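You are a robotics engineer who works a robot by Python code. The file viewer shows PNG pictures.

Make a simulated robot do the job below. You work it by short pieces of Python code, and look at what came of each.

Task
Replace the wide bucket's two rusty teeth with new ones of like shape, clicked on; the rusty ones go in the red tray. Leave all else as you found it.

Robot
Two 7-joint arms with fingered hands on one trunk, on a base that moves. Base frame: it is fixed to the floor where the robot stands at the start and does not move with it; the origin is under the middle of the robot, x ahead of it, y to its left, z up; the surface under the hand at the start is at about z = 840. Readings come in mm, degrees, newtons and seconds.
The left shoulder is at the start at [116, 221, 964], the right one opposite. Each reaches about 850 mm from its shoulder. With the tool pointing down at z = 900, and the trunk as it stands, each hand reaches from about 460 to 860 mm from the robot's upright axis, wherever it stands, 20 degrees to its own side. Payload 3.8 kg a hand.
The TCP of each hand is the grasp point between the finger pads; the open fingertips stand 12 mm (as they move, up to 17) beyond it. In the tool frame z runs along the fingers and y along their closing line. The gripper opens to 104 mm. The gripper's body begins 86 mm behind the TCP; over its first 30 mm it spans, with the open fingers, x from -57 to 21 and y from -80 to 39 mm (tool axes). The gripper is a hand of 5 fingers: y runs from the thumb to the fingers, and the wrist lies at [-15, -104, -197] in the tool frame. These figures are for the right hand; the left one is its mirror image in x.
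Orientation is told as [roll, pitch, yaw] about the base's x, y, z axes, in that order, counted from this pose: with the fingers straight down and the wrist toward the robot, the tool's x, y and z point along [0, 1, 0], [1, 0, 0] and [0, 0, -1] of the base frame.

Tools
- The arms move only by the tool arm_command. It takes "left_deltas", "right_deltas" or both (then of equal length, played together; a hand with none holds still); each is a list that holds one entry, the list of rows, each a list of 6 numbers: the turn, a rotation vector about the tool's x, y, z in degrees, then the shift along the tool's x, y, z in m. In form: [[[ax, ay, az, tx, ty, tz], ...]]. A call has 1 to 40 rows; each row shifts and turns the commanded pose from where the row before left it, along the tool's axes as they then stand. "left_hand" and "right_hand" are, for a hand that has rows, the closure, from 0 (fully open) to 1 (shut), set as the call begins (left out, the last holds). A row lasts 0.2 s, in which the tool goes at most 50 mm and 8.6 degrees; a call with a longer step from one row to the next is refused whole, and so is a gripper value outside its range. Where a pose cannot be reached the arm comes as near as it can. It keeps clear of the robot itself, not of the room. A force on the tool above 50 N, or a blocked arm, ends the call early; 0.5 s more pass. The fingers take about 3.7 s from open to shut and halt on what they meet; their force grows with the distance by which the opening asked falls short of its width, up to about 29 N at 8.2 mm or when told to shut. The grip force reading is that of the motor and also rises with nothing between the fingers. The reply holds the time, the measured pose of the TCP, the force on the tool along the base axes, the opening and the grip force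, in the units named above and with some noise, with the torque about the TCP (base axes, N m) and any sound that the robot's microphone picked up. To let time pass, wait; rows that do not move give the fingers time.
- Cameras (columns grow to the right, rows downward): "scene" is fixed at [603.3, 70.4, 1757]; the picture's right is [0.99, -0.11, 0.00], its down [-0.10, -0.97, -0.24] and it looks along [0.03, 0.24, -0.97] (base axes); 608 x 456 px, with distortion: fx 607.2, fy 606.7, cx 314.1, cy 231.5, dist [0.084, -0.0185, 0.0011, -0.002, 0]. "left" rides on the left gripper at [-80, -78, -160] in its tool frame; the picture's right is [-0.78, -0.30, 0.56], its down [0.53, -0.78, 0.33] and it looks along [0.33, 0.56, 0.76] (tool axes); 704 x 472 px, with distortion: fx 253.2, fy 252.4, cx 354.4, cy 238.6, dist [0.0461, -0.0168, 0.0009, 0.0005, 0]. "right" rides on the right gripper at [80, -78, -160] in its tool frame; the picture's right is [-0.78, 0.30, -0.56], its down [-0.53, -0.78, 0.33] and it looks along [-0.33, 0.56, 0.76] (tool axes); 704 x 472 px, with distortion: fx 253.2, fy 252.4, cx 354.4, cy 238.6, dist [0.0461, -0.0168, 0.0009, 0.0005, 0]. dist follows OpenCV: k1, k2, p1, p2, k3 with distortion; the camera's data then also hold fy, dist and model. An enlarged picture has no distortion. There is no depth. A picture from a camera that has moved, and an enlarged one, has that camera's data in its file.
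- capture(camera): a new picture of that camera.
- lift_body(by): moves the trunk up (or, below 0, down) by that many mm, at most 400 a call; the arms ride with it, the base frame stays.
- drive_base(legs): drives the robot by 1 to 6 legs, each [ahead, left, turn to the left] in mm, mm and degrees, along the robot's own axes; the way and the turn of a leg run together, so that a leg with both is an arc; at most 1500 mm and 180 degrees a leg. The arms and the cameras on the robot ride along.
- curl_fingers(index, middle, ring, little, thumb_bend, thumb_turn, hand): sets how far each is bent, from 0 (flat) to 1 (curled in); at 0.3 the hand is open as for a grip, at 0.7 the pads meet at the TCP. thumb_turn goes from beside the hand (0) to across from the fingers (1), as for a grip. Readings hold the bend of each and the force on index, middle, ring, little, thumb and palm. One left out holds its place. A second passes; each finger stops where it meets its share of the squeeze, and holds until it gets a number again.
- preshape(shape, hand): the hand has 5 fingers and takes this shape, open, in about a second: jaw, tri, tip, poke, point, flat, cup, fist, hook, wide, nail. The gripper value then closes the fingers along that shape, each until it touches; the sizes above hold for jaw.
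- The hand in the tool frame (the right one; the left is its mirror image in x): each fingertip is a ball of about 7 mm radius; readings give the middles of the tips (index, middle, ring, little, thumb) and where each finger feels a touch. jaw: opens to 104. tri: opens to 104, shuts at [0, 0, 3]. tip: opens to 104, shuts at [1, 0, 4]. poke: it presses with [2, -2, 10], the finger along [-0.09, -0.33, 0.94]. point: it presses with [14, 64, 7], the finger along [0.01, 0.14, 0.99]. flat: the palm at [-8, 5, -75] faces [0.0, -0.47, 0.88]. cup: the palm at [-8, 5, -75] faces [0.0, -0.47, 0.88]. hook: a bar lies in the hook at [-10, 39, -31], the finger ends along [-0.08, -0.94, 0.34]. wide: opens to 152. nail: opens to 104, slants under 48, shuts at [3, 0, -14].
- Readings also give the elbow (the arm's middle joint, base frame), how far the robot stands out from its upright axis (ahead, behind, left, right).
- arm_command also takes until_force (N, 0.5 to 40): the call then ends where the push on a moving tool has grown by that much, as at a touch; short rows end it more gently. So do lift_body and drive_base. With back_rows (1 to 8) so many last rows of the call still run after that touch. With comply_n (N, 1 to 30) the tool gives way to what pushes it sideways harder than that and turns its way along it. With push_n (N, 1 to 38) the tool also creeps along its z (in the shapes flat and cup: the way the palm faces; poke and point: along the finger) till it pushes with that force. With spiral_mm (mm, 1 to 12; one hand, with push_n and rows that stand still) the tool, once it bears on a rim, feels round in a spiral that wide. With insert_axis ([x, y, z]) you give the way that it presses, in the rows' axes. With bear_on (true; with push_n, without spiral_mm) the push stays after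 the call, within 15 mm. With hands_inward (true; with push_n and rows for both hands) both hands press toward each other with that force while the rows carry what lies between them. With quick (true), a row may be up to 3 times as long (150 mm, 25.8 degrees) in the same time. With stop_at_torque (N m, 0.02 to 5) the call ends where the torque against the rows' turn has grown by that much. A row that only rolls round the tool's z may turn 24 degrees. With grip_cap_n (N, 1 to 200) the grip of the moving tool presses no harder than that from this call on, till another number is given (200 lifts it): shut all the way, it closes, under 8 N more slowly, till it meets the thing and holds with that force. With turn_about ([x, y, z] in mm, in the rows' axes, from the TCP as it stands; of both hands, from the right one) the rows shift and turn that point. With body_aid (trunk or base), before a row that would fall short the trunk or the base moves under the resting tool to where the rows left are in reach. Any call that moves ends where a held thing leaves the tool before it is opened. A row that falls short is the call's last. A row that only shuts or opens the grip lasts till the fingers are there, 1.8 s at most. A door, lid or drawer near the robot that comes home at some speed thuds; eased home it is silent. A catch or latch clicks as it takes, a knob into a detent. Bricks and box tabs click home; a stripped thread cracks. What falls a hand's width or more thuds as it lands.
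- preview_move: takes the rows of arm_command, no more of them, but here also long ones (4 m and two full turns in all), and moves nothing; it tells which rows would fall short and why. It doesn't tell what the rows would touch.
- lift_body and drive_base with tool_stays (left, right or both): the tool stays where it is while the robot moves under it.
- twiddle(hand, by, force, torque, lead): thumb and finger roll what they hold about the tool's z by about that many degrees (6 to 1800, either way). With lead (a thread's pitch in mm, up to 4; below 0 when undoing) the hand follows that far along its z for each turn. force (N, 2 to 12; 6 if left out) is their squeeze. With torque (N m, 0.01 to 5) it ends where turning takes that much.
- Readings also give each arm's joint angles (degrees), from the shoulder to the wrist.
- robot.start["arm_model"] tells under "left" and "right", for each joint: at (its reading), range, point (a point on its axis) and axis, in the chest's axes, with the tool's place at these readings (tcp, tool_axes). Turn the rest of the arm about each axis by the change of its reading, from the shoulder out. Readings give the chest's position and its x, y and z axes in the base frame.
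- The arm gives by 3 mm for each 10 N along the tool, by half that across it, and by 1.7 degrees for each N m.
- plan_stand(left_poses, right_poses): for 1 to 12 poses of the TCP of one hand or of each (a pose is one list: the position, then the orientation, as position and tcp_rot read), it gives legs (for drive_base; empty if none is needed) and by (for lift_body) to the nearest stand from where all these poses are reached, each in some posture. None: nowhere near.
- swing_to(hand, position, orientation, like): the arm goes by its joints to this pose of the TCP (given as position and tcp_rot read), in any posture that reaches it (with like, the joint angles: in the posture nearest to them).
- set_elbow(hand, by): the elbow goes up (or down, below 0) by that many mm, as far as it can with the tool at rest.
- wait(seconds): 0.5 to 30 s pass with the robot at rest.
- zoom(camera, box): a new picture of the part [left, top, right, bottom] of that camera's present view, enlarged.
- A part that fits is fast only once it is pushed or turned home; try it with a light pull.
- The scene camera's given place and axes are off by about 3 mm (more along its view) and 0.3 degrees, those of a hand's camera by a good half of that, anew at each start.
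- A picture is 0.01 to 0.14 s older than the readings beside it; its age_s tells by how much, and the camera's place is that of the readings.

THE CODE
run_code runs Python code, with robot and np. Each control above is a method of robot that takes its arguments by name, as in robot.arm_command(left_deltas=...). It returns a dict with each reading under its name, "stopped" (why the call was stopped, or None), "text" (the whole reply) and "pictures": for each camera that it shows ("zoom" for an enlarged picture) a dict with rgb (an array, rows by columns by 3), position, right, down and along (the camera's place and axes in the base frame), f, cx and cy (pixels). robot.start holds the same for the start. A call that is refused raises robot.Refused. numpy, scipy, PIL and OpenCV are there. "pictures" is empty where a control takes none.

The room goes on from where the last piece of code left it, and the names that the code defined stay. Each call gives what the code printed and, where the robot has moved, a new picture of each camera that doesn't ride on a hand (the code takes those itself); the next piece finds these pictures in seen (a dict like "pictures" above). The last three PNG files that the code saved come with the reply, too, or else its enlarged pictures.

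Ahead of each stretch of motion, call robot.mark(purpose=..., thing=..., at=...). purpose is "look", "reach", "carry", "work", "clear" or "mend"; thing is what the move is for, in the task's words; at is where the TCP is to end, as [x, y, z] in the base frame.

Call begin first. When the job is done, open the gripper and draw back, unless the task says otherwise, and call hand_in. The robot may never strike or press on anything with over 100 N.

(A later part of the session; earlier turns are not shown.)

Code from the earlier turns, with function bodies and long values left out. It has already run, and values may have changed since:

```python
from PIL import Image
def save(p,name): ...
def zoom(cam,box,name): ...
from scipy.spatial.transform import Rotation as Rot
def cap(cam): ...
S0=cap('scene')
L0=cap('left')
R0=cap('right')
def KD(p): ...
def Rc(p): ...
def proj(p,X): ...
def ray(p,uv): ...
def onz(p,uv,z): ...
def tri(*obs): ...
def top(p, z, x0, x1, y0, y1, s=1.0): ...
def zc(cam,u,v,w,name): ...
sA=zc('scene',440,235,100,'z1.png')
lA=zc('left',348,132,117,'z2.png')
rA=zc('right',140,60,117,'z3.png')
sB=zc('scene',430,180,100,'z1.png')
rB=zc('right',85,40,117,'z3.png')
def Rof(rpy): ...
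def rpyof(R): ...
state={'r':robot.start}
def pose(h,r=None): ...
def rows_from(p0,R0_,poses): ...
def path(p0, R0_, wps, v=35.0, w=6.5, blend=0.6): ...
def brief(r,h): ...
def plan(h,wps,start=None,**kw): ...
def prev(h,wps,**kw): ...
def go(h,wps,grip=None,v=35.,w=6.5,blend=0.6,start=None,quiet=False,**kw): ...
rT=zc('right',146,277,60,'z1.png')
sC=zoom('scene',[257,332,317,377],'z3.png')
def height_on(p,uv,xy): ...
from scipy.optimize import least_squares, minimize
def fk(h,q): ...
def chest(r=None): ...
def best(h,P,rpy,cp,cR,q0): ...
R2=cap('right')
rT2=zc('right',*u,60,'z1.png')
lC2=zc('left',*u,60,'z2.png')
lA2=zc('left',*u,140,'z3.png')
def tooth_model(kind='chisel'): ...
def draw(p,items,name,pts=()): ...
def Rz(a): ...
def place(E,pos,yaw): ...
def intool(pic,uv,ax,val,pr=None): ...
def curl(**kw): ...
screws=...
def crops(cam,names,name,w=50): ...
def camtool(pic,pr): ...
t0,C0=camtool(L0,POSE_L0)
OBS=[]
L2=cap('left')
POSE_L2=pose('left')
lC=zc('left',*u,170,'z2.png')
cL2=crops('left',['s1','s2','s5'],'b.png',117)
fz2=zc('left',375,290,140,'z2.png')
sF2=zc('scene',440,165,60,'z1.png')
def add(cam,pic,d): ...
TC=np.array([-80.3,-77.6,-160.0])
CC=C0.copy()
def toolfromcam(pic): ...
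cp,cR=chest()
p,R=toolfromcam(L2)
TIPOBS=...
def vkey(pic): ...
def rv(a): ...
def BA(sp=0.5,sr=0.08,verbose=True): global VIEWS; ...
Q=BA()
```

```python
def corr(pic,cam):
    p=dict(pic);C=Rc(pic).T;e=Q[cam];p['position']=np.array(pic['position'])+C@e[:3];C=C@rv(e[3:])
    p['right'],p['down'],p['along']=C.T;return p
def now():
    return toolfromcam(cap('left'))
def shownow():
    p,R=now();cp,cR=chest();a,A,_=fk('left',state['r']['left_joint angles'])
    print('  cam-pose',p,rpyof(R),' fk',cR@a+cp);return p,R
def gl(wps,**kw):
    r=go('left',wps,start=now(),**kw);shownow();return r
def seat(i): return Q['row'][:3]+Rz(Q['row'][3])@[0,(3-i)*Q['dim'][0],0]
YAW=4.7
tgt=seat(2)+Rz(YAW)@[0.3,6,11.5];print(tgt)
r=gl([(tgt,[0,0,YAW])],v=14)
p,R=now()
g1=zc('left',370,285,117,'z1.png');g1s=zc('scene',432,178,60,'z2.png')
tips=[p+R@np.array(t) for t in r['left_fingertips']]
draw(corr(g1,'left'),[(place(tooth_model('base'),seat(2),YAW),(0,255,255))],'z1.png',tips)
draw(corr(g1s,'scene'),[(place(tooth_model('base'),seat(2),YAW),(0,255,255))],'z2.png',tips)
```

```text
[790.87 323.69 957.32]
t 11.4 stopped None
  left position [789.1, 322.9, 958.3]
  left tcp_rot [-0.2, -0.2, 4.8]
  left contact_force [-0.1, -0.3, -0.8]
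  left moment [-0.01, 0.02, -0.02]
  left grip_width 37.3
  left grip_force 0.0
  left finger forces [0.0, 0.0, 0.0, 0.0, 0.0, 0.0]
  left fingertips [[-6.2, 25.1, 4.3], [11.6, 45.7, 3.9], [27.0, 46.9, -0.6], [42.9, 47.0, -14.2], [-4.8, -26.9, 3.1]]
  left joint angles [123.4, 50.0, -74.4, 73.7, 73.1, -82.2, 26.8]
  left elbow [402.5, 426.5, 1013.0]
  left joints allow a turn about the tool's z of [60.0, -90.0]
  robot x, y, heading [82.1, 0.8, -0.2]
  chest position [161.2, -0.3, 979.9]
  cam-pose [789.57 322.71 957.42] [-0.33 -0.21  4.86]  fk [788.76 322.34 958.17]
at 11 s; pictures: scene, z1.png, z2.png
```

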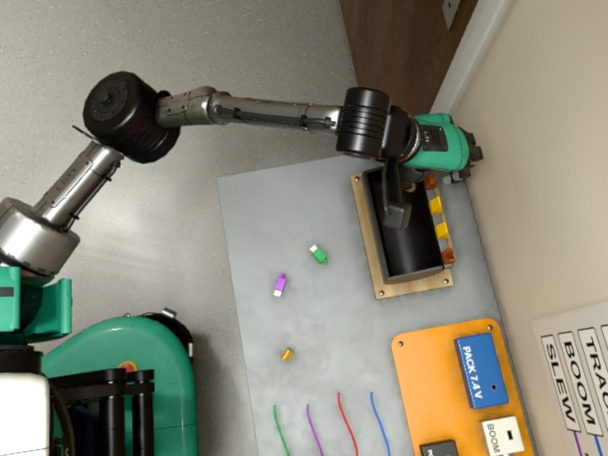

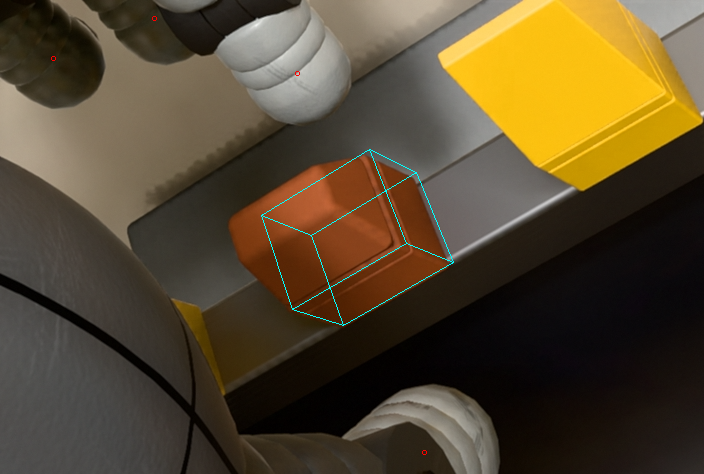

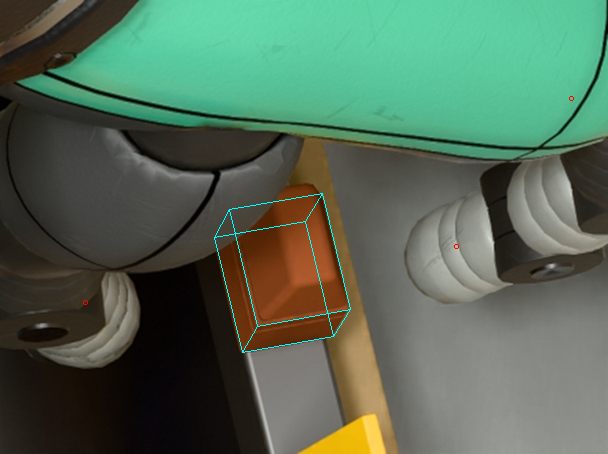

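```python
r=curl(index=0.75,thumb_bend=0.75);shownow()
g2=zc('left',370,285,117,'z1.png');g2s=zc('scene',432,178,60,'z2.png')
```

```text
t 12.7 stopped None
  left position [786.2, 321.9, 958.4]
  left tcp_rot [-0.2, 0.0, 4.7]
  left contact_force [-9.8, -2.5, -0.4]
  left moment [-0.03, 0.01, 0.05]
  left grip_width 7.0
  left grip_force 15.4
  left finger forces [11.7, 0.0, 0.0, 0.1, 20.9, 0.0]
  left fingertips [[-7.9, 15.9, 2.3], [11.6, 45.7, 3.9], [27.0, 46.9, -0.6], [42.9, 47.0, -14.2], [-3.0, -6.0, 3.0]]
  left joint angles [123.4, 50.1, -74.4, 74.1, 73.3, -82.5, 27.0]
  left elbow [400.9, 428.5, 1016.0]
  left_mean force [-3.79, -0.46, 0.02]
  left_touch [[-7.1, 11.9, 2.9], None, None, None, [-3.0, -1.7, 3.3]]
  right_mean force [-0.1, -0.03, -0.13]
  robot x, y, heading [81.9, 0.8, -0.2]
  chest position [160.5, -1.0, 978.9]
  bend [0.64, 0.4, 0.4, 0.4, 0.77, 1.0] fingers
  cam-pose [785.48 320.25 958.67] [-0.35  0.1   4.75]  fk [786.15 319.98 957.73]
at 13 s; pictures: scene, z1.png, z2.png
```

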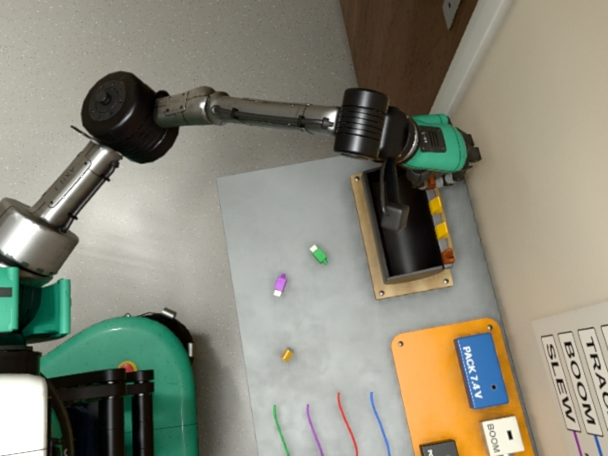

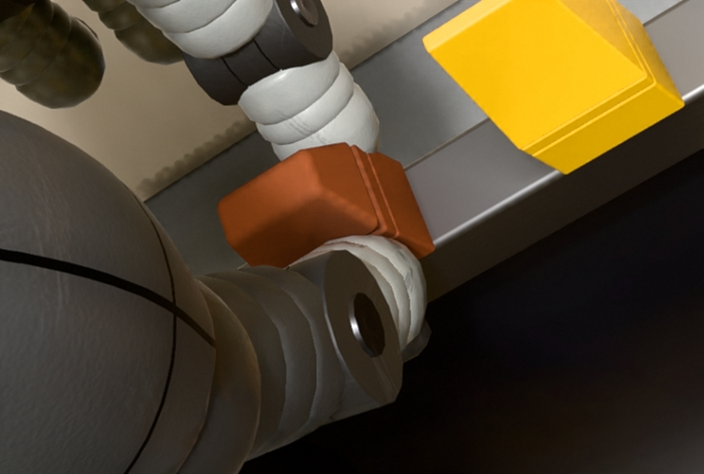

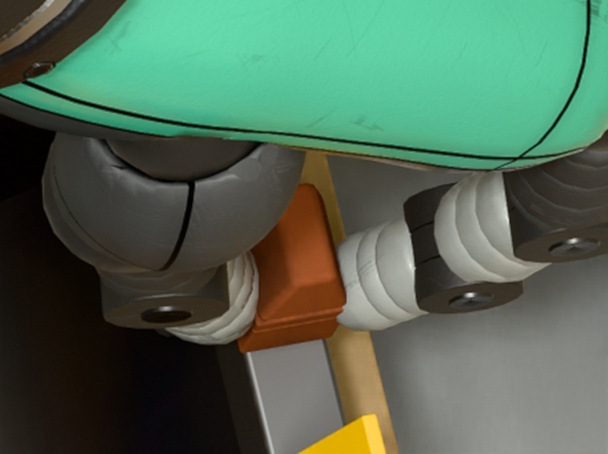

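```python
def rel(steps,quiet=False,**kw):
    # steps: rows of base-frame [dx,dy,dz(,rx,ry,rz)] in mm/deg
    p,R=now();rows=[]
    for s in steps:
        s=np.array(list(s)+[0]*(6-len(s)),float)
        rows.append([float(x) for x in np.r_[R.T@s[3:],R.T@s[:3]/1000]]);R=rv(s[3:])@R
    r=robot.arm_command(left_deltas=[rows],**kw);state['r']=r
    if not quiet: brief(r,'left');shownow()
    return r
robot.mark(purpose='work',thing='rusty chisel tooth',at=[785,320,990])
r=rel([[-2.4,-1.1,0.5],[-2.4,-1.1,0.5],[0,0,1.5],[0,0,1.5],[0,0,1.5],[0,0,1.5]])
g3=zc('left',370,285,117,'z1.png');g3s=zc('scene',432,178,60,'z2.png')
```

```text
t 14.2 stopped None
  left position [784.9, 320.6, 960.1]
  left tcp_rot [-0.2, 0.4, 4.8]
  left contact_force [-6.5, -1.9, -7.2]
  left moment [0.0, 0.1, 0.09]
  left grip_width 7.5
  left grip_force 14.6
  left finger forces [11.7, 0.0, 0.0, 0.0, 17.5, 0.1]
  left fingertips [[-7.5, 18.4, 2.6], [11.6, 45.7, 3.9], [27.0, 46.9, -0.6], [42.9, 47.0, -14.2], [-1.4, -4.1, 2.6]]
  left joint angles [123.8, 50.1, -74.1, 74.4, 73.3, -83.6, 27.2]
  left elbow [400.5, 427.4, 1014.9]
  left_touch [[-6.7, 14.9, 2.9], None, None, None, [-0.8, 1.2, 3.7]]
  left joints allow a turn about the tool's z of [60.0, -90.0]
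  robot x, y, heading [82.0, 0.8, -0.2]
  chest position [161.1, 0.4, 980.2]
  heard pop
  cam-pose [782.14 321.42 960.87] [-0.12  0.5   5.  ]  fk [782.97 320.85 962.18]
at 14 s; pictures: scene, z1.png, z2.png
```

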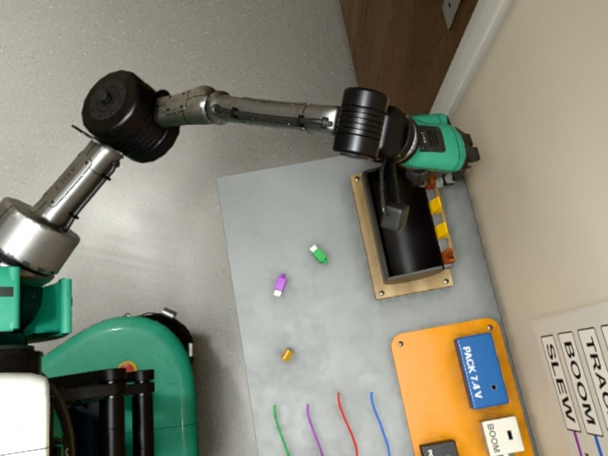

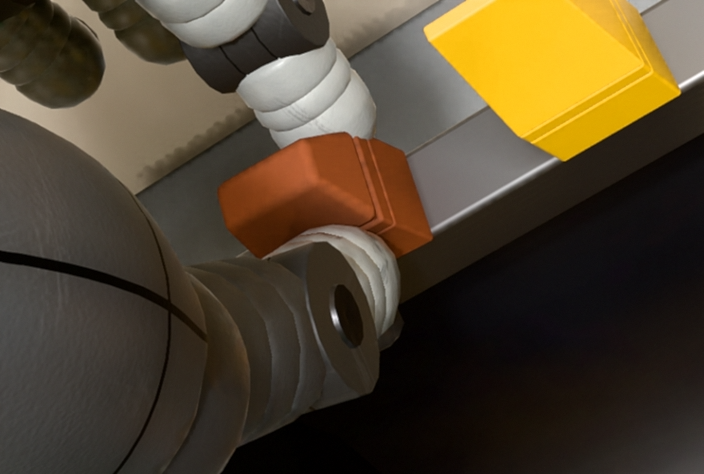

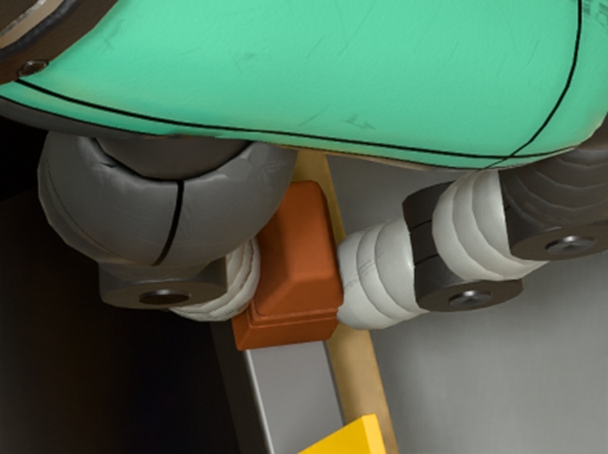

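```python
robot.mark(purpose='mend',thing='rusty chisel tooth',at=[791,318,956])
r=robot.curl_fingers(hand='left',index=0.55,thumb_bend=0.55);state['r']=r;brief(r,'left');shownow()
if max(r['left_finger forces'])<1:
    r=gl([(seat(2)+[0,0,30],[0,0,YAW])],v=14,blend=0.3)
    r=robot.preshape(shape='tri',hand='left');state['r']=r;brief(r,'left');print(r['left_bend']);shownow()
g4=zc('left',370,285,200,'z1.png');g4s=zc('scene',432,178,100,'z2.png')
```

```text
t 15.3 stopped None
  left position [785.2, 320.8, 964.6]
  left tcp_rot [-0.2, 0.1, 4.6]
  left contact_force [-0.3, -0.9, -0.4]
  left moment [0.01, -0.02, 0.01]
  left grip_width 41.1
  left grip_force 0.1
  left finger forces [0.0, 0.1, 0.1, 0.1, 0.1, 0.0]
  left fingertips [[-6.1, 27.0, 4.4], [11.6, 45.7, 3.9], [27.0, 46.9, -0.6], [42.9, 47.0, -14.2], [7.0, -28.3, 3.1]]
  left joint angles [124.0, 49.9, -73.9, 74.0, 73.3, -83.4, 26.8]
  left elbow [402.3, 425.4, 1015.1]
  left_mean force [-1.36, -0.5, -1.5]
  right_mean force [-0.1, -0.14, -0.03]
  robot x, y, heading [82.1, 0.9, -0.2]
  chest position [161.1, 0.2, 980.3]
  heard snap
  cam-pose [785.11 320.2  965.05] [-0.28 -0.03  4.76]  fk [784.53 320.52 966.06]
t 16.2 stopped None
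  left position [790.4, 316.8, 975.1]
  left tcp_rot [0.2, 0.0, 4.7]
  left contact_force [0.3, -0.2, 0.1]
  left moment [0.04, -0.04, 0.03]
  left grip_width 40.0
  left grip_force 0.1
  left finger forces [0.1, 0.1, 0.0, 0.1, 0.0, 0.0]
  left fingertips [[-6.1, 27.0, 4.4], [11.6, 45.7, 3.9], [27.0, 46.9, -0.6], [42.9, 47.0, -14.2], [6.6, -27.0, 3.1]]
  left joint angles [125.2, 47.6, -73.7, 71.0, 72.9, -84.4, 25.8]
  left elbow [410.7, 416.3, 1022.2]
  left joints allow a turn about the tool's z of [60.0, -90.0]
  robot x, y, heading [82.0, 0.8, -0.2]
  chest position [161.1, 0.3, 980.3]
  cam-pose [789.97 317.35 976.53] [ 0.11 -0.05  4.65]  fk [789.74 317.47 977.39]
t 17.1 stopped None
  left position [790.3, 316.7, 975.1]
  left tcp_rot [0.3, -0.1, 4.7]
  left contact_force [0.6, 0.8, -0.2]
  left moment [0.01, 0.01, -0.01]
  left grip_width 104.1
  left grip_force 0.0
  left finger forces [0.0, 0.1, 0.1, 0.0, 0.1, 0.0]
  left fingertips [[-9.0, 59.2, 3.3], [8.3, 58.9, 4.2], [24.3, -8.3, -51.2], [35.4, -10.1, -56.4], [0.1, -59.3, 2.4]]
  left joint angles [125.2, 47.7, -73.8, 71.1, 72.8, -84.4, 25.8]
  left elbow [410.7, 416.3, 1022.2]
  robot x, y, heading [82.1, 0.8, -0.2]
  chest position [161.1, 0.2, 980.3]
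[0.3, 0.3, 0.92, 0.93, 0.33, 0.97]
  cam-pose [789.9  317.3  976.57] [ 0.17 -0.1   4.63]  fk [789.59 318.37 976.92]
at 17 s; pictures: scene, z1.png, z2.png
```

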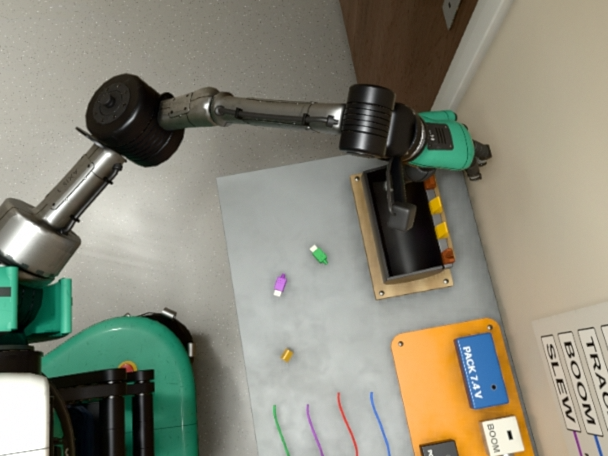

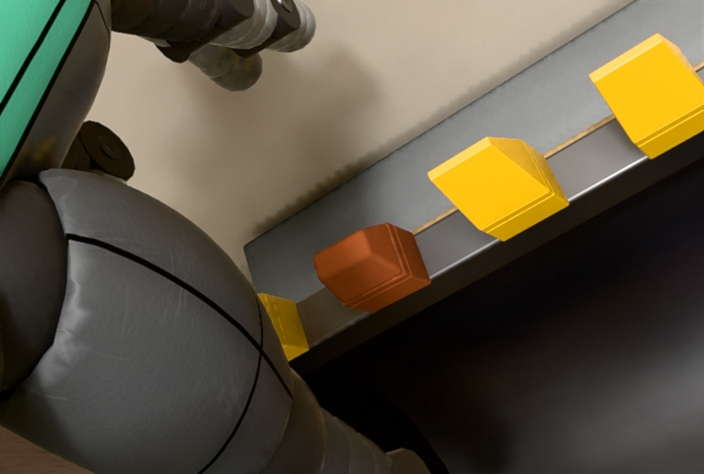

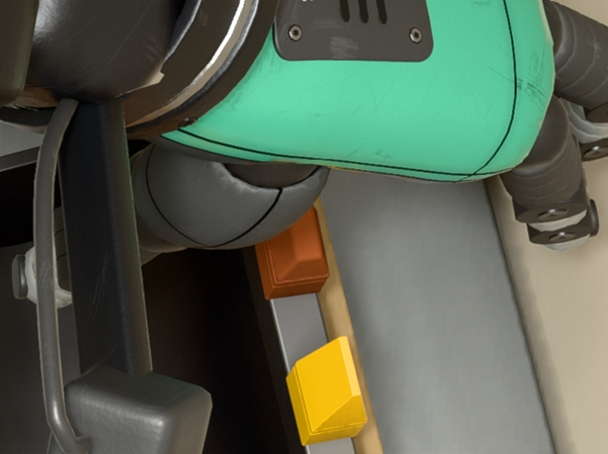

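```python
tgt=seat(2)+Rz(YAW)@[0.3,0.3,11.0];print(tgt)
robot.mark(purpose='reach',thing='rusty chisel tooth',at=tgt.tolist())
r=gl([(tgt,[0,0,YAW])],v=2.2,grip=0.74,until_force=4)
def overlay(items,c,ws=(117,60),tips=True):
    p,R=now();T=[p+R@np.array(t) for t in state['r']['left_fingertips']] if tips else []
    a=zc('left',*proj(corr(cap('left'),'left'),c)[0],ws[0],'z1.png');draw(corr(a,'left'),items,'z1.png',T)
    u=proj(corr(S0,'scene'),c)[0];b=None
    if 0<u[0]<608 and 0<u[1]<456:
        b=zc('scene',*u,ws[1],'z2.png');draw(corr(b,'scene'),items,'z2.png',T)
    return a,b
g5,g5s=overlay([(place(tooth_model('base'),seat(2),YAW),(0,255,255))],seat(2)+[0,0,12],(150,60))
```

```text
[791.33 318.01 956.82]
t 20.8 stopped None
  left position [792.8, 319.0, 955.7]
  left tcp_rot [-0.3, 0.1, 4.7]
  left contact_force [-0.2, -0.1, 0.1]
  left moment [-0.01, -0.02, 0.02]
  left grip_width 28.1
  left grip_force 0.0
  left finger forces [0.1, 0.1, 0.0, 0.0, 0.0, 0.0]
  left fingertips [[-7.1, 19.9, 3.4], [8.9, 20.5, 3.9], [25.0, -7.5, -55.0], [37.4, -8.2, -61.4], [0.0, -21.6, 2.6]]
  left joint angles [124.3, 48.9, -76.1, 72.3, 73.9, -81.5, 26.7]
  left elbow [406.1, 422.7, 1016.8]
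  left joints allow a turn about the tool's z of [60.0, -90.0]
  robot x, y, heading [82.1, 0.8, -0.2]
  chest position [161.1, 0.2, 980.3]
  cam-pose [794.07 318.97 955.92] [-0.27  0.22  4.85]  fk [793.23 318.42 956.73]
at 21 s; pictures: scene, z1.png, z2.png
```

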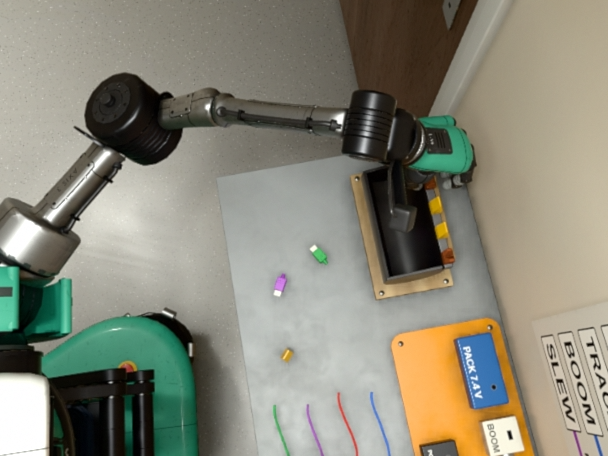

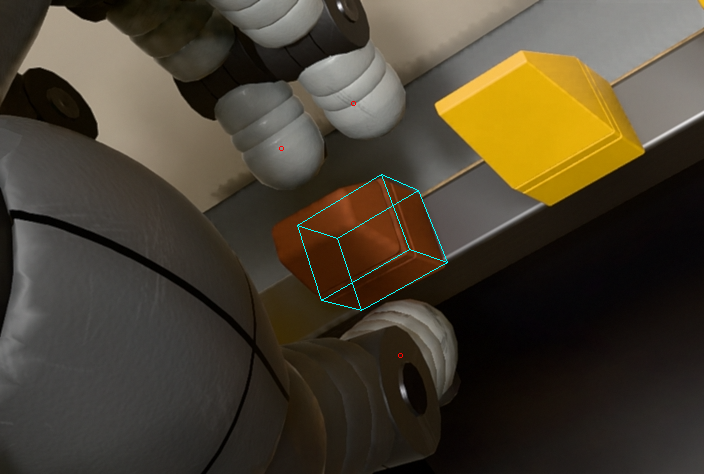

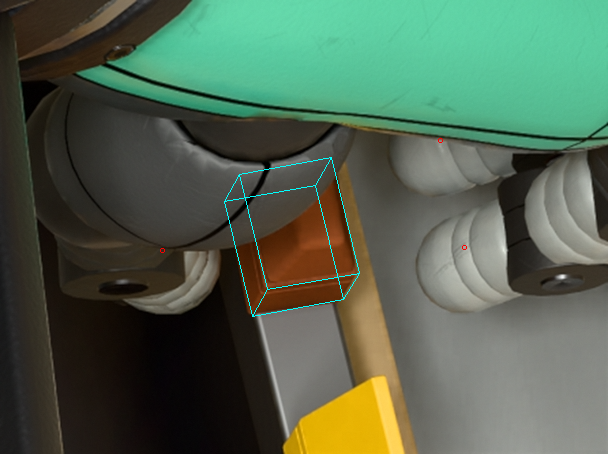

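```python
r=rel([[-2.3,-1.8,0.3],[0,0,0],[0,0,0],[0,0,0],[0,0,0],[0,0,0]],left_hand=1.0,grip_cap_n=22)
g6,g6s=overlay([(place(tooth_model('base'),seat(2),YAW),(0,255,255))],seat(2)+[0,0,12],(130,60))
```

```text
t 22.5 stopped None
  left position [792.3, 317.4, 955.5]
  left tcp_rot [-0.2, 0.1, 4.6]
  left contact_force [1.2, -1.3, 0.6]
  left moment [0.03, -0.03, -0.06]
  left grip_width 9.9
  left grip_force 15.7
  left finger forces [6.8, 7.3, 0.0, 0.0, 13.2, 0.0]
  left fingertips [[-8.4, 10.7, 4.1], [9.0, 10.9, 4.3], [25.2, -7.3, -59.9], [35.5, -7.4, -65.1], [-0.6, -11.9, 2.1]]
  left joint angles [124.3, 49.3, -76.0, 73.3, 73.9, -81.7, 27.2]
  left elbow [405.6, 426.7, 1015.6]
  left_mean force [0.76, -0.31, 0.27]
  left_touch [[-7.3, 6.4, 4.2], [9.1, 7.4, 3.8], None, None, [-0.5, -6.9, 1.8]]
  right_mean force [-0.04, -0.02, 0.01]
  left joints allow a turn about the tool's z of [60.0, -90.0]
  robot x, y, heading [82.1, 0.8, -0.2]
  chest position [161.3, 0.1, 980.2]
  cam-pose [790.94 318.14 955.  ] [-0.25  0.12  4.67]  fk [790.84 316.36 957.14]
at 22 s; pictures: scene, z1.png, z2.png
```

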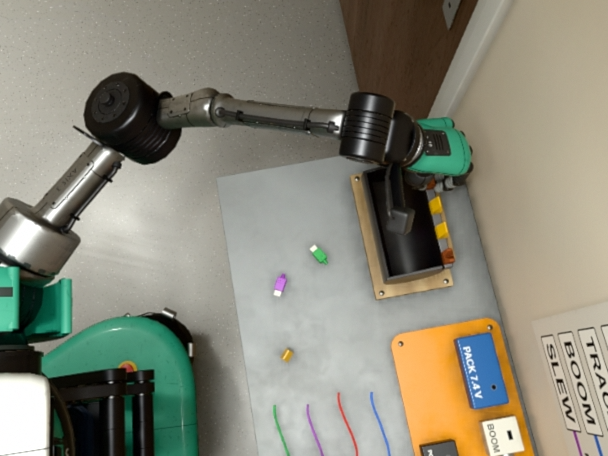

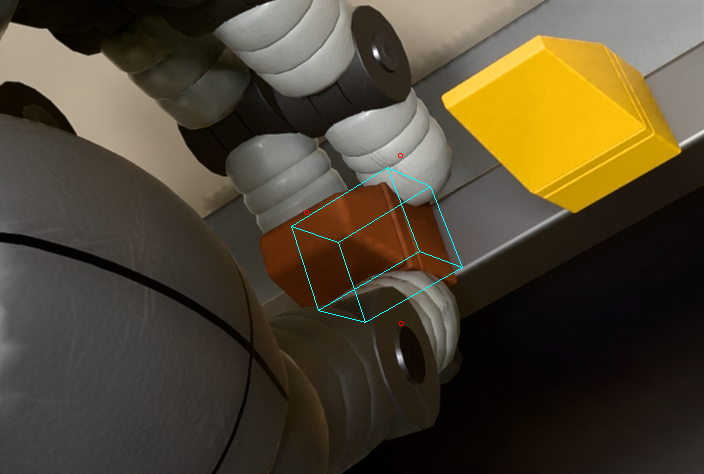

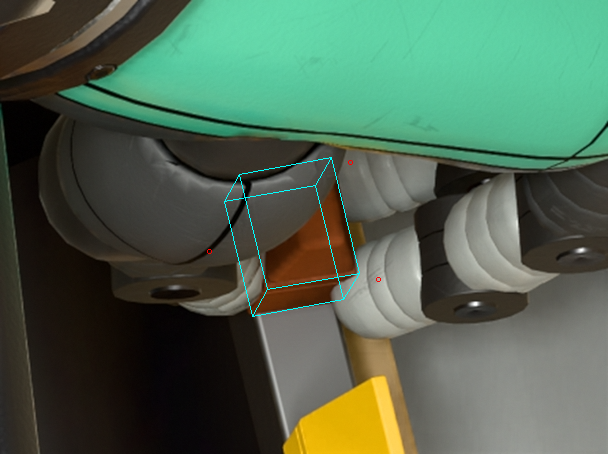

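```python
robot.mark(purpose='work',thing='rusty chisel tooth',at=[791,317,1000])
r=rel([[0,0,d] for d in (1,1.5,2,2,2,2,2.5,3,4,5,7,7,5)])
g7,g7s=overlay([],seat(2)+[0,0,28],(140,100),tips=False)
```

```text
t 25.5 stopped None
  left position [790.8, 317.5, 1001.3]
  left tcp_rot [-0.1, 0.1, 4.7]
  left contact_force [-0.2, -0.2, 0.3]
  left moment [-0.05, -0.01, -0.02]
  left grip_width 8.1
  left grip_force 21.8
  left finger forces [7.2, 15.1, 0.1, 0.1, 18.2, 0.1]
  left fingertips [[-8.8, 7.1, 3.3], [9.0, 9.9, 3.1], [25.2, -3.9, -64.9], [36.8, -4.4, -71.5], [-1.6, -9.9, 0.9]]
  left joint angles [128.3, 45.4, -74.1, 67.0, 74.1, -86.3, 24.1]
  left elbow [412.8, 412.2, 1036.2]
  left_touch [[-5.0, 4.3, 3.6], [6.6, 7.0, 2.7], None, None, [-0.3, -4.0, 2.4]]
  left joints allow a turn about the tool's z of [50.0, -80.0]
  robot x, y, heading [82.1, 0.8, -0.2]
  chest position [161.1, 0.2, 980.3]
  heard pop
  cam-pose [ 790.32  317.42 1000.57] [-0.32  0.21  4.85]  fk [ 789.38  317.08 1001.5 ]
at 26 s; pictures: scene, z1.png, z2.png
```

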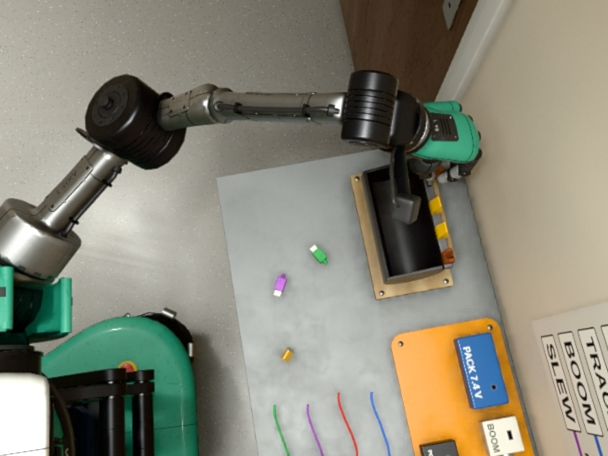

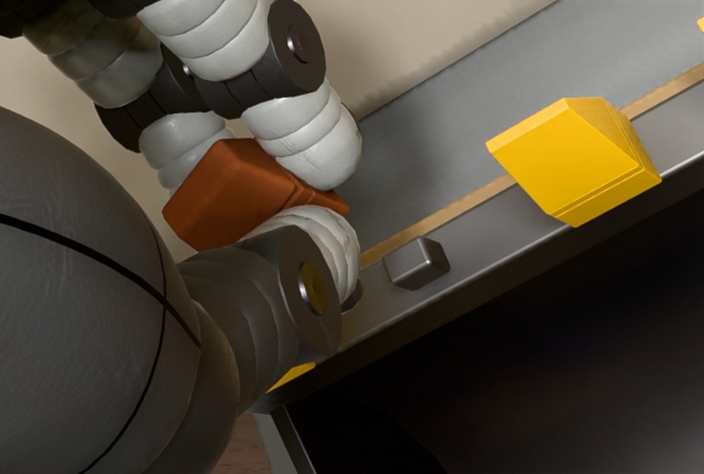

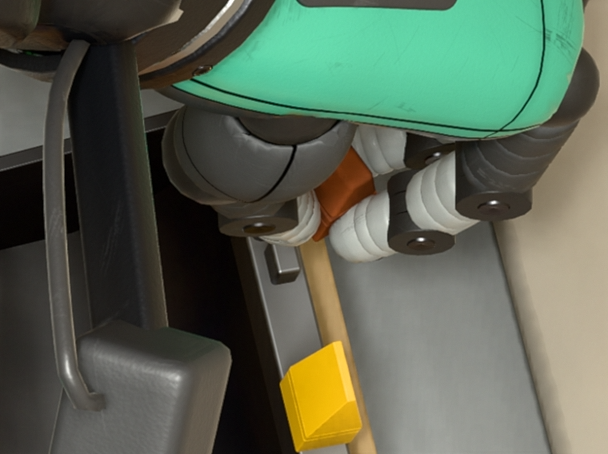

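```python
p,R=now()
h1,h1s=overlay([],p+[0,0,0],(70,36),tips=False)
n1=zc('left',*proj(corr(cap('left'),'left'),seat(2)+[0,0,4])[0],40,'z3.png')
```

```text
at 26 s; pictures: z1.png, z2.png, z3.png
```

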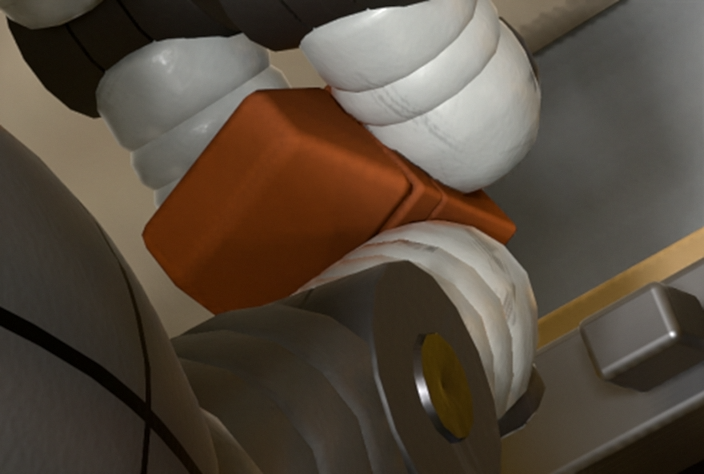

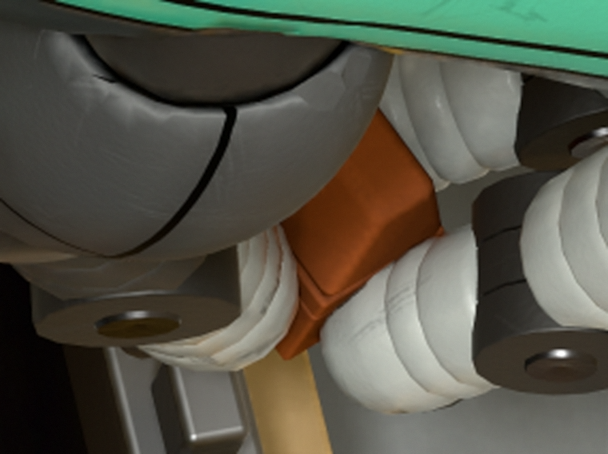

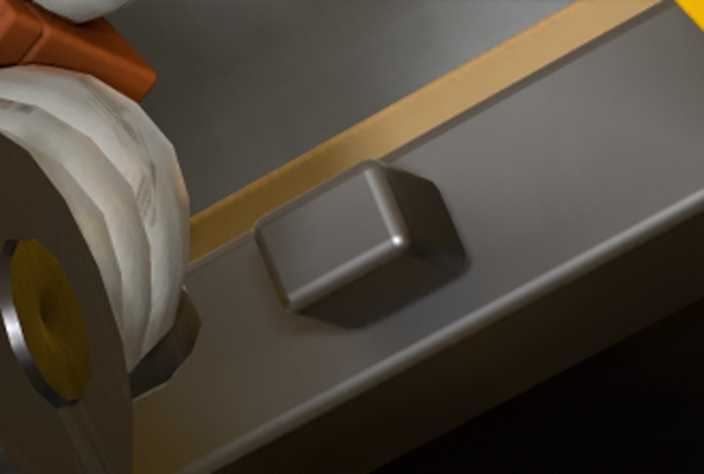

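```python
p,R=now()
for n,a,b in (('index DIP',(303,42),(421,242)),('thumb IP',(313,287),(259,228))):
    X,e=tri((corr(g7,'left'),a),(corr(g7s,'scene'),b));print(n,R.T@(X-p),e)
ims=[]
for zt in (843,862):
    ims.append(np.hstack([top(corr(pic,c),zt,540,690,-190,-20,0.5) for pic,c in ((R0,'right'),(R2,'right'),(L0,'left'))]))
Image.fromarray(np.vstack(ims)).save('a.png')
nz=seat(2)[2]
for hh in (6,7,8):
    c=np.array([onz(corr(n1,'left'),u,nz+hh) for u in [(252,227),(373,156),(410,246),(288,317)]]);print(hh,c.mean(0),np.linalg.norm(c-np.roll(c,1,0),axis=1),c[2],onz(corr(n1,'left'),(472,270),nz))
```

```text
index DIP [-18.6   15.6   -8.71] [0.38, 0.38]
thumb IP [-10.96 -20.01 -16.52] [0.07, 0.07]
6 [791.17 318.53 951.82] [5.74 8.64 5.7  8.58] [788.79 314.04 951.82] [787.95 313.19 945.82]
7 [790.84 318.12 952.82] [5.71 8.6  5.67 8.54] [788.47 313.66 952.82] [787.95 313.19 945.82]
8 [790.51 317.71 953.82] [5.68 8.56 5.64 8.49] [788.15 313.27 953.82] [787.95 313.19 945.82]
at 26 s; pictures: a.png
```

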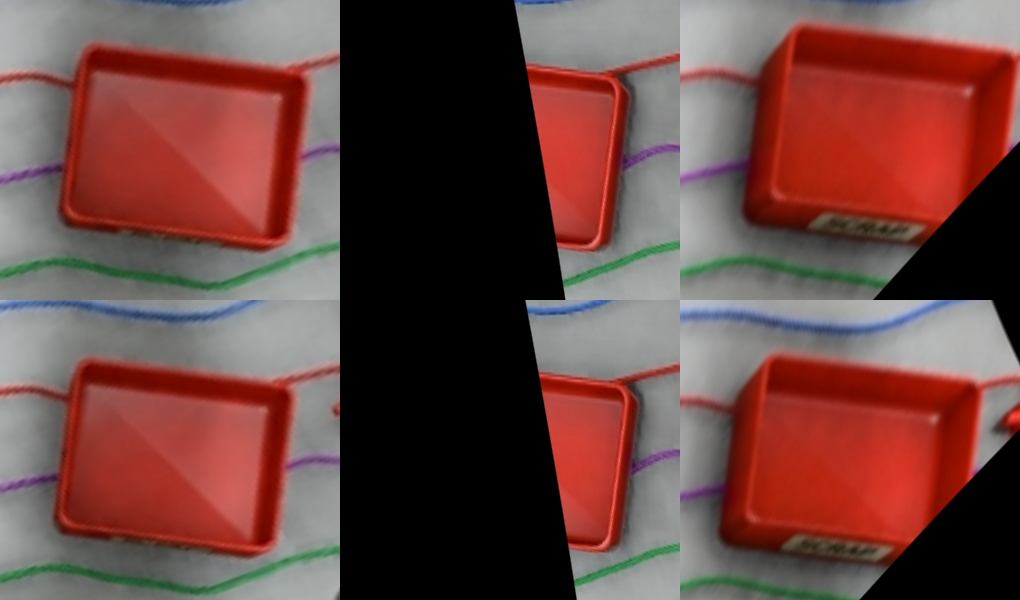

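```python
wps=[([745,275,1015],[0,0,0]),([622,-70,935],[0,0,-52]),([610,-98,900],[0,0,-55],25),([610,-98,868],[0,0,-55],14)]
pv=prev('left',wps)
if 'every row' in pv['text']:
    robot.mark(purpose='carry',thing='rusty chisel tooth to the red tray',at=[610,-98,856])
    r=gl(wps,grip_cap_n=14)
    L3=cap('left');save(L3,'l.png')
    p,R=now();t1,_=overlay([],p,(200,60),tips=False)
```

```text
19 rows: every row is in reach
left fingertips at the last pose, as now bent (base frame): [[606.0, -109.0, 863.0], [623.0, -101.0, 863.0], [628.0, -80.0, 931.0], [637.0, -73.0, 937.0], [603.0, -92.0, 865.0]]
t 29.6 stopped None
  left position [610.3, -98.5, 865.0]
  left tcp_rot [0.1, 0.3, -54.8]
  left contact_force [-0.3, 0.0, 0.3]
  left moment [-0.04, 0.02, 0.01]
  left grip_width 10.3
  left grip_force 13.7
  left finger forces [3.2, 10.9, 0.0, 0.1, 9.9, 0.0]
  left fingertips [[-9.0, 6.5, 3.1], [9.2, 11.4, 3.1], [25.2, -3.9, -64.9], [36.8, -4.4, -71.5], [1.0, -9.2, 0.9]]
  left joint angles [115.3, 22.1, -77.5, 101.2, 80.0, -69.6, 26.3]
  left elbow [477.6, 305.3, 988.7]
  left_touch [[-2.9, 5.4, 2.0], [7.8, 7.3, 2.4], None, None, [1.7, -3.9, 2.1]]
  left joints allow a turn about the tool's z of [110.0, -140.0]
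  robot x, y, heading [82.0, 0.8, -0.2]
  chest position [161.5, -0.8, 979.3]
  cam-pose [608.92 -97.61 866.32] [ -0.13   0.37 -54.61]  fk [610.22 -98.39 865.23]
at 30 s; pictures: scene, l.png, z1.png
```

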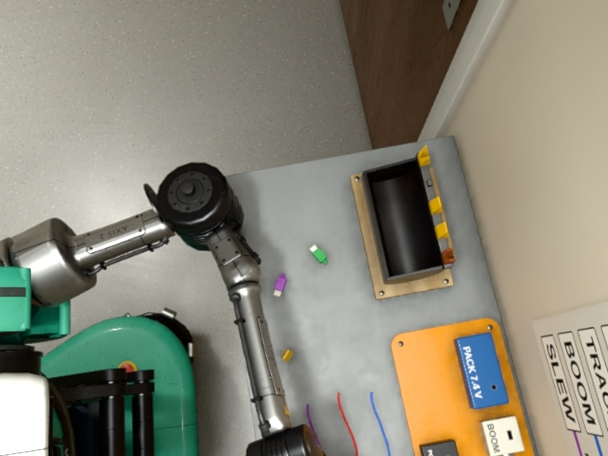

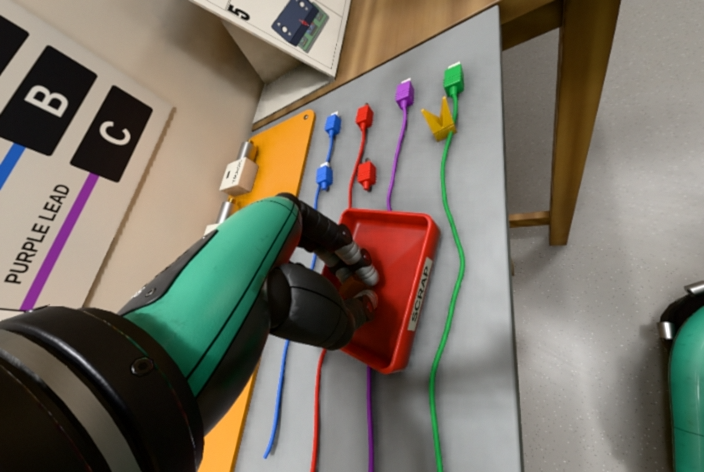

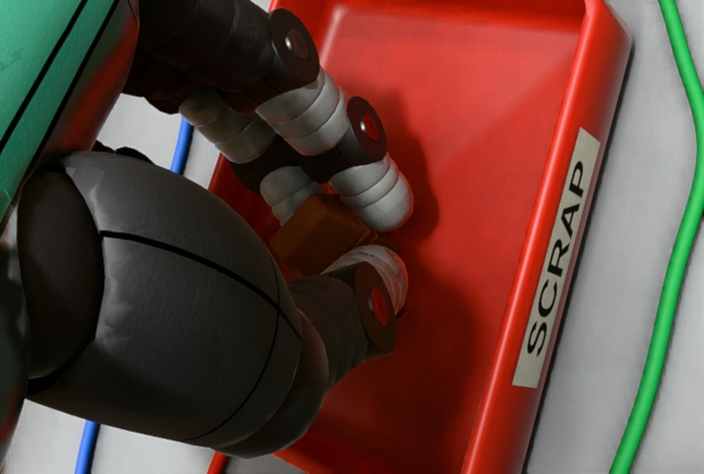

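```python
lT1=zc('left',438,120,70,'z2.png')
r=rel([[0,0,-d] for d in (3,3,2,1.5,1.5,1.5,1.5)],until_force=2)
p,R=now();t1,_=overlay([],p,(140,60),tips=False)
```

```text
t 31.6 stopped stopped in row 7 (left hand): the force on the tool changed by as much as was asked; the commanded pose now lies on the row's line, as far along as the tool got
  left position [609.5, -96.4, 854.0]
  left tcp_rot [0.0, 0.4, -55.4]
  left contact_force [0.6, -0.2, 0.6]
  left moment [-0.01, 0.01, 0.0]
  left grip_width 10.5
  left grip_force 14.4
  left finger forces [3.8, 11.5, 0.1, 0.0, 10.4, 0.0]
  left fingertips [[-9.0, 6.5, 3.1], [9.2, 11.4, 3.1], [25.2, -3.9, -64.9], [36.8, -4.4, -71.5], [0.4, -9.8, 0.3]]
  left joint angles [114.1, 22.5, -78.0, 101.9, 79.0, -68.8, 26.0]
  left elbow [478.0, 306.3, 982.4]
  left_touch [[-2.8, 5.1, 3.1], [8.1, 8.0, 3.4], None, None, [2.0, -5.7, 2.2]]
  left joints allow a turn about the tool's z of [110.0, -140.0]
  robot x, y, heading [82.1, 0.8, -0.2]
  chest position [161.2, -0.6, 979.3]
  stopped in row 7 (left hand) the force on the tool changed by as much as was asked; the commanded pose now lies on the row's line, as far along as the tool got
  cam-pose [608.29 -96.68 855.62] [  0.02   0.37 -55.13]  fk [609.33 -97.56 854.46]
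at 32 s; pictures: scene, z2.png, z1.png
```

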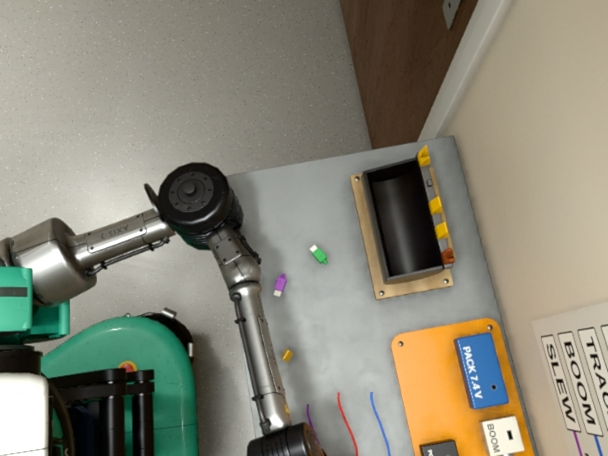

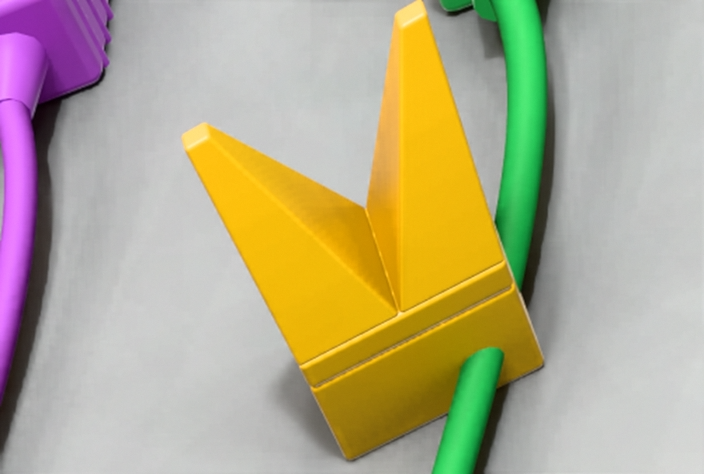

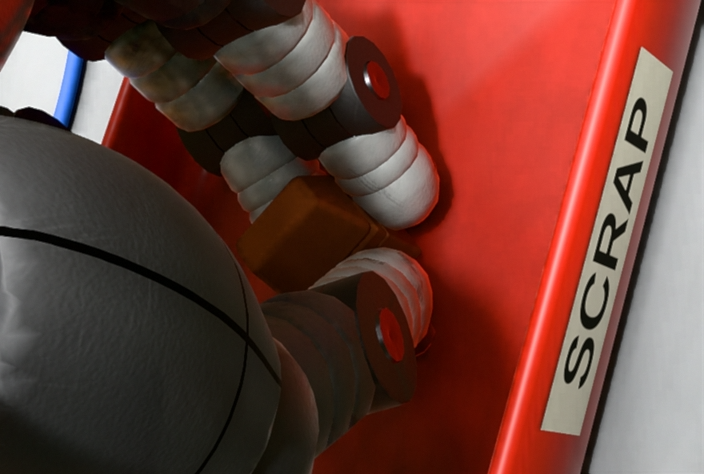

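```python
robot.mark(purpose='clear',thing='rusty chisel tooth in the red tray',at=[606,-85,915])
r=rel([[0,0,0.3],[0,0,0.3],[0,0,0.5],[0,0,1],[0,0,5],[0,0,14],[-1,3,22],[-2,9,17]],left_hand=0.72)
t2=zc('left',420,310,250,'z3.png')
robot.mark(purpose='reach',thing='new chisel tooth',at=[566,107,853])
r=robot.preshape(shape='tip',hand='left');state['r']=r
CH=Q['chisel'][:3].copy();CY=Q['chisel'][3]-90
r=gl([(CH+[2,-15,72],[0,0,CY]),(CH+[0,0,56],[0,0,CY],8)],v=22,grip=0.76)
print(r['left_bend'])
c1,c1s=overlay([(place(tooth_model(),CH,CY),(0,255,255))],CH+[0,0,50],(160,60))
```

```text
t 34.7 stopped None
  left position [605.1, -85.4, 913.0]
  left tcp_rot [-0.1, 0.4, -55.4]
  left contact_force [-0.2, 0.2, -0.3]
  left moment [-0.02, 0.03, 0.0]
  left grip_width 28.8
  left grip_force 0.0
  left finger forces [0.0, 0.0, 0.0, 0.0, 0.0, 0.1]
  left fingertips [[-9.1, 22.1, 4.3], [9.4, 20.4, 3.4], [24.4, -7.0, -56.6], [36.1, -8.2, -61.4], [0.3, -21.9, 2.8]]
  left joint angles [118.2, 22.8, -72.7, 100.3, 84.6, -74.6, 24.2]
  left elbow [476.3, 308.6, 1002.2]
  left joints allow a turn about the tool's z of [100.0, -140.0]
  robot x, y, heading [82.0, 0.9, -0.2]
  chest position [161.3, -0.6, 979.3]
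  cam-pose [606.49 -84.95 913.69] [  0.06   0.37 -55.15]  fk [605.35 -85.42 913.05]
t 38.5 stopped None
  left position [567.4, 106.4, 895.3]
  left tcp_rot [-0.1, -0.4, -36.4]
  left contact_force [-0.1, 0.7, 0.1]
  left moment [-0.02, 0.0, 0.0]
  left grip_width 24.3
  left grip_force 0.0
  left finger forces [0.1, 0.0, 0.0, 0.1, 0.1, 0.1]
  left fingertips [[0.2, 19.0, 4.5], [8.3, -3.6, -47.6], [25.6, -7.0, -54.7], [36.1, -8.2, -61.4], [-0.5, -20.0, 3.1]]
  left joint angles [114.0, 61.0, -67.6, 129.1, 85.9, -76.6, 33.8]
  left elbow [363.2, 465.4, 984.4]
  left joints allow a turn about the tool's z of [190.0, -170.0]
  robot x, y, heading [82.1, 0.8, -0.2]
  chest position [161.2, -0.6, 979.5]
  cam-pose [567.29 105.55 894.57] [ -0.17  -0.3  -36.07]  fk [566.79 105.01 894.11]
[0.6, 0.93, 0.95, 0.96, 0.61, 1.0]
at 39 s; pictures: scene, z3.png, z1.png, z2.png
```

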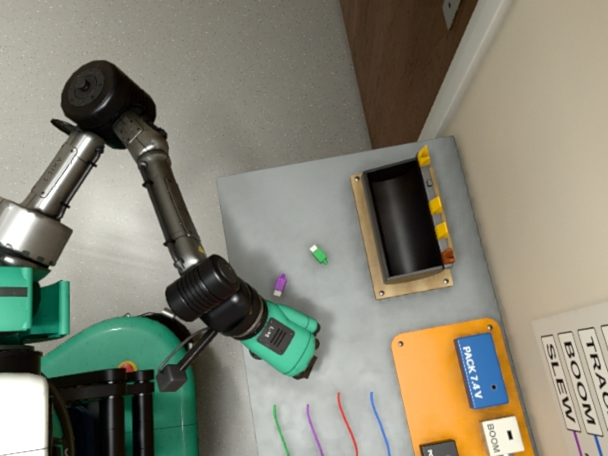

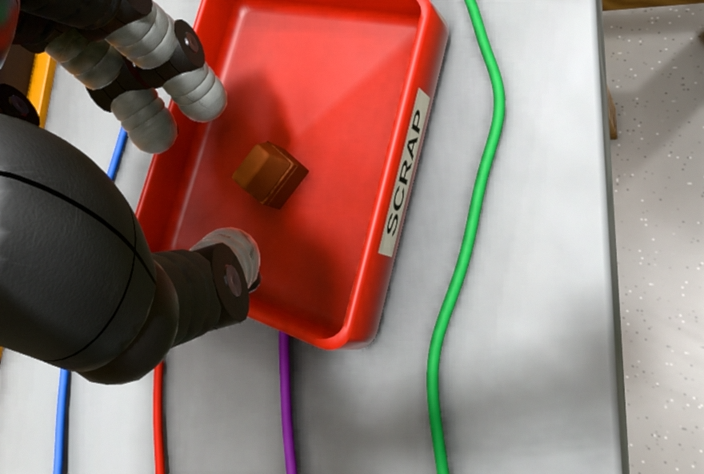

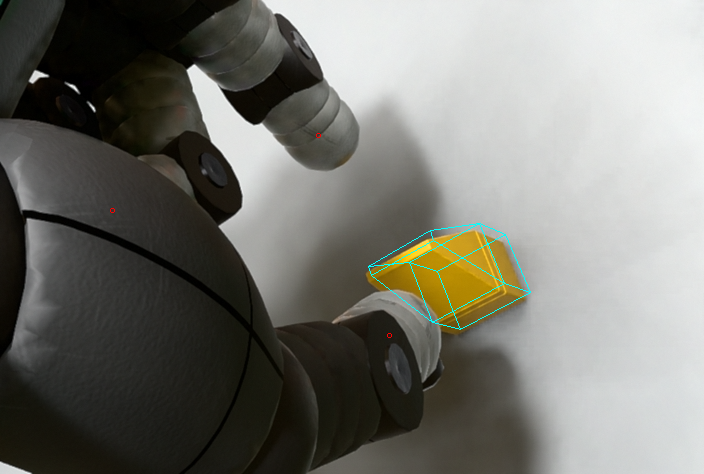

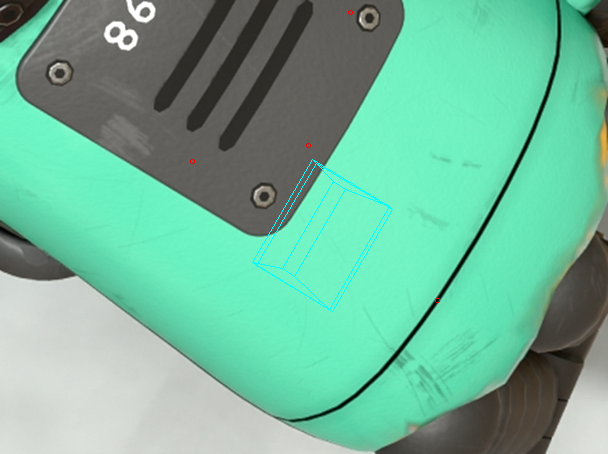

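```python
def toolcam(pic):
    # left-camera picture with its place in the tool frame
    p=dict(pic);e=Q['left'];p['position']=TC+CC@e[:3];C=CC@rv(e[3:]);p['right'],p['down'],p['along']=C.T;return p
def onax(p,uv,ax,val):
    o,d=ray(p,uv);return o+d*(val-o[ax])/d[ax]
for x in (-1,0,1,2):
    D=onax(toolcam(c1),(212,168),0,x);print(x,D,np.linalg.norm(D[1:]-[-3.6,-47.6]))
for x in (-10,-11,-12):
    D=onax(toolcam(c1),(303,44),0,x);print('index',x,D,np.linalg.norm(D[1:]-[19,4.5]))
c2=zc('left',*proj(corr(cap('left'),'left'),CH+[0,0,17])[0],50,'z1.png')
print('rusty in tray',onz(corr(t2,'left'),(270,175),853))
```

```text
-1 [ -1.     1.26 -34.83] 13.65954873496161
0 [  0.     2.24 -33.25] 15.498967865777141
1 [  1.     3.23 -31.66] 17.344740346404613
2 [  2.     4.21 -30.07] 19.195033471765637
index -10 [-10.    27.66  -9.89] 16.79590803953024
index -11 [-11.    26.16 -12.05] 18.035081185595548
index -12 [-12.    24.67 -14.21] 19.550632614867933
rusty in tray [616.15 -95.67 853.  ]
at 39 s; pictures: z1.png
```

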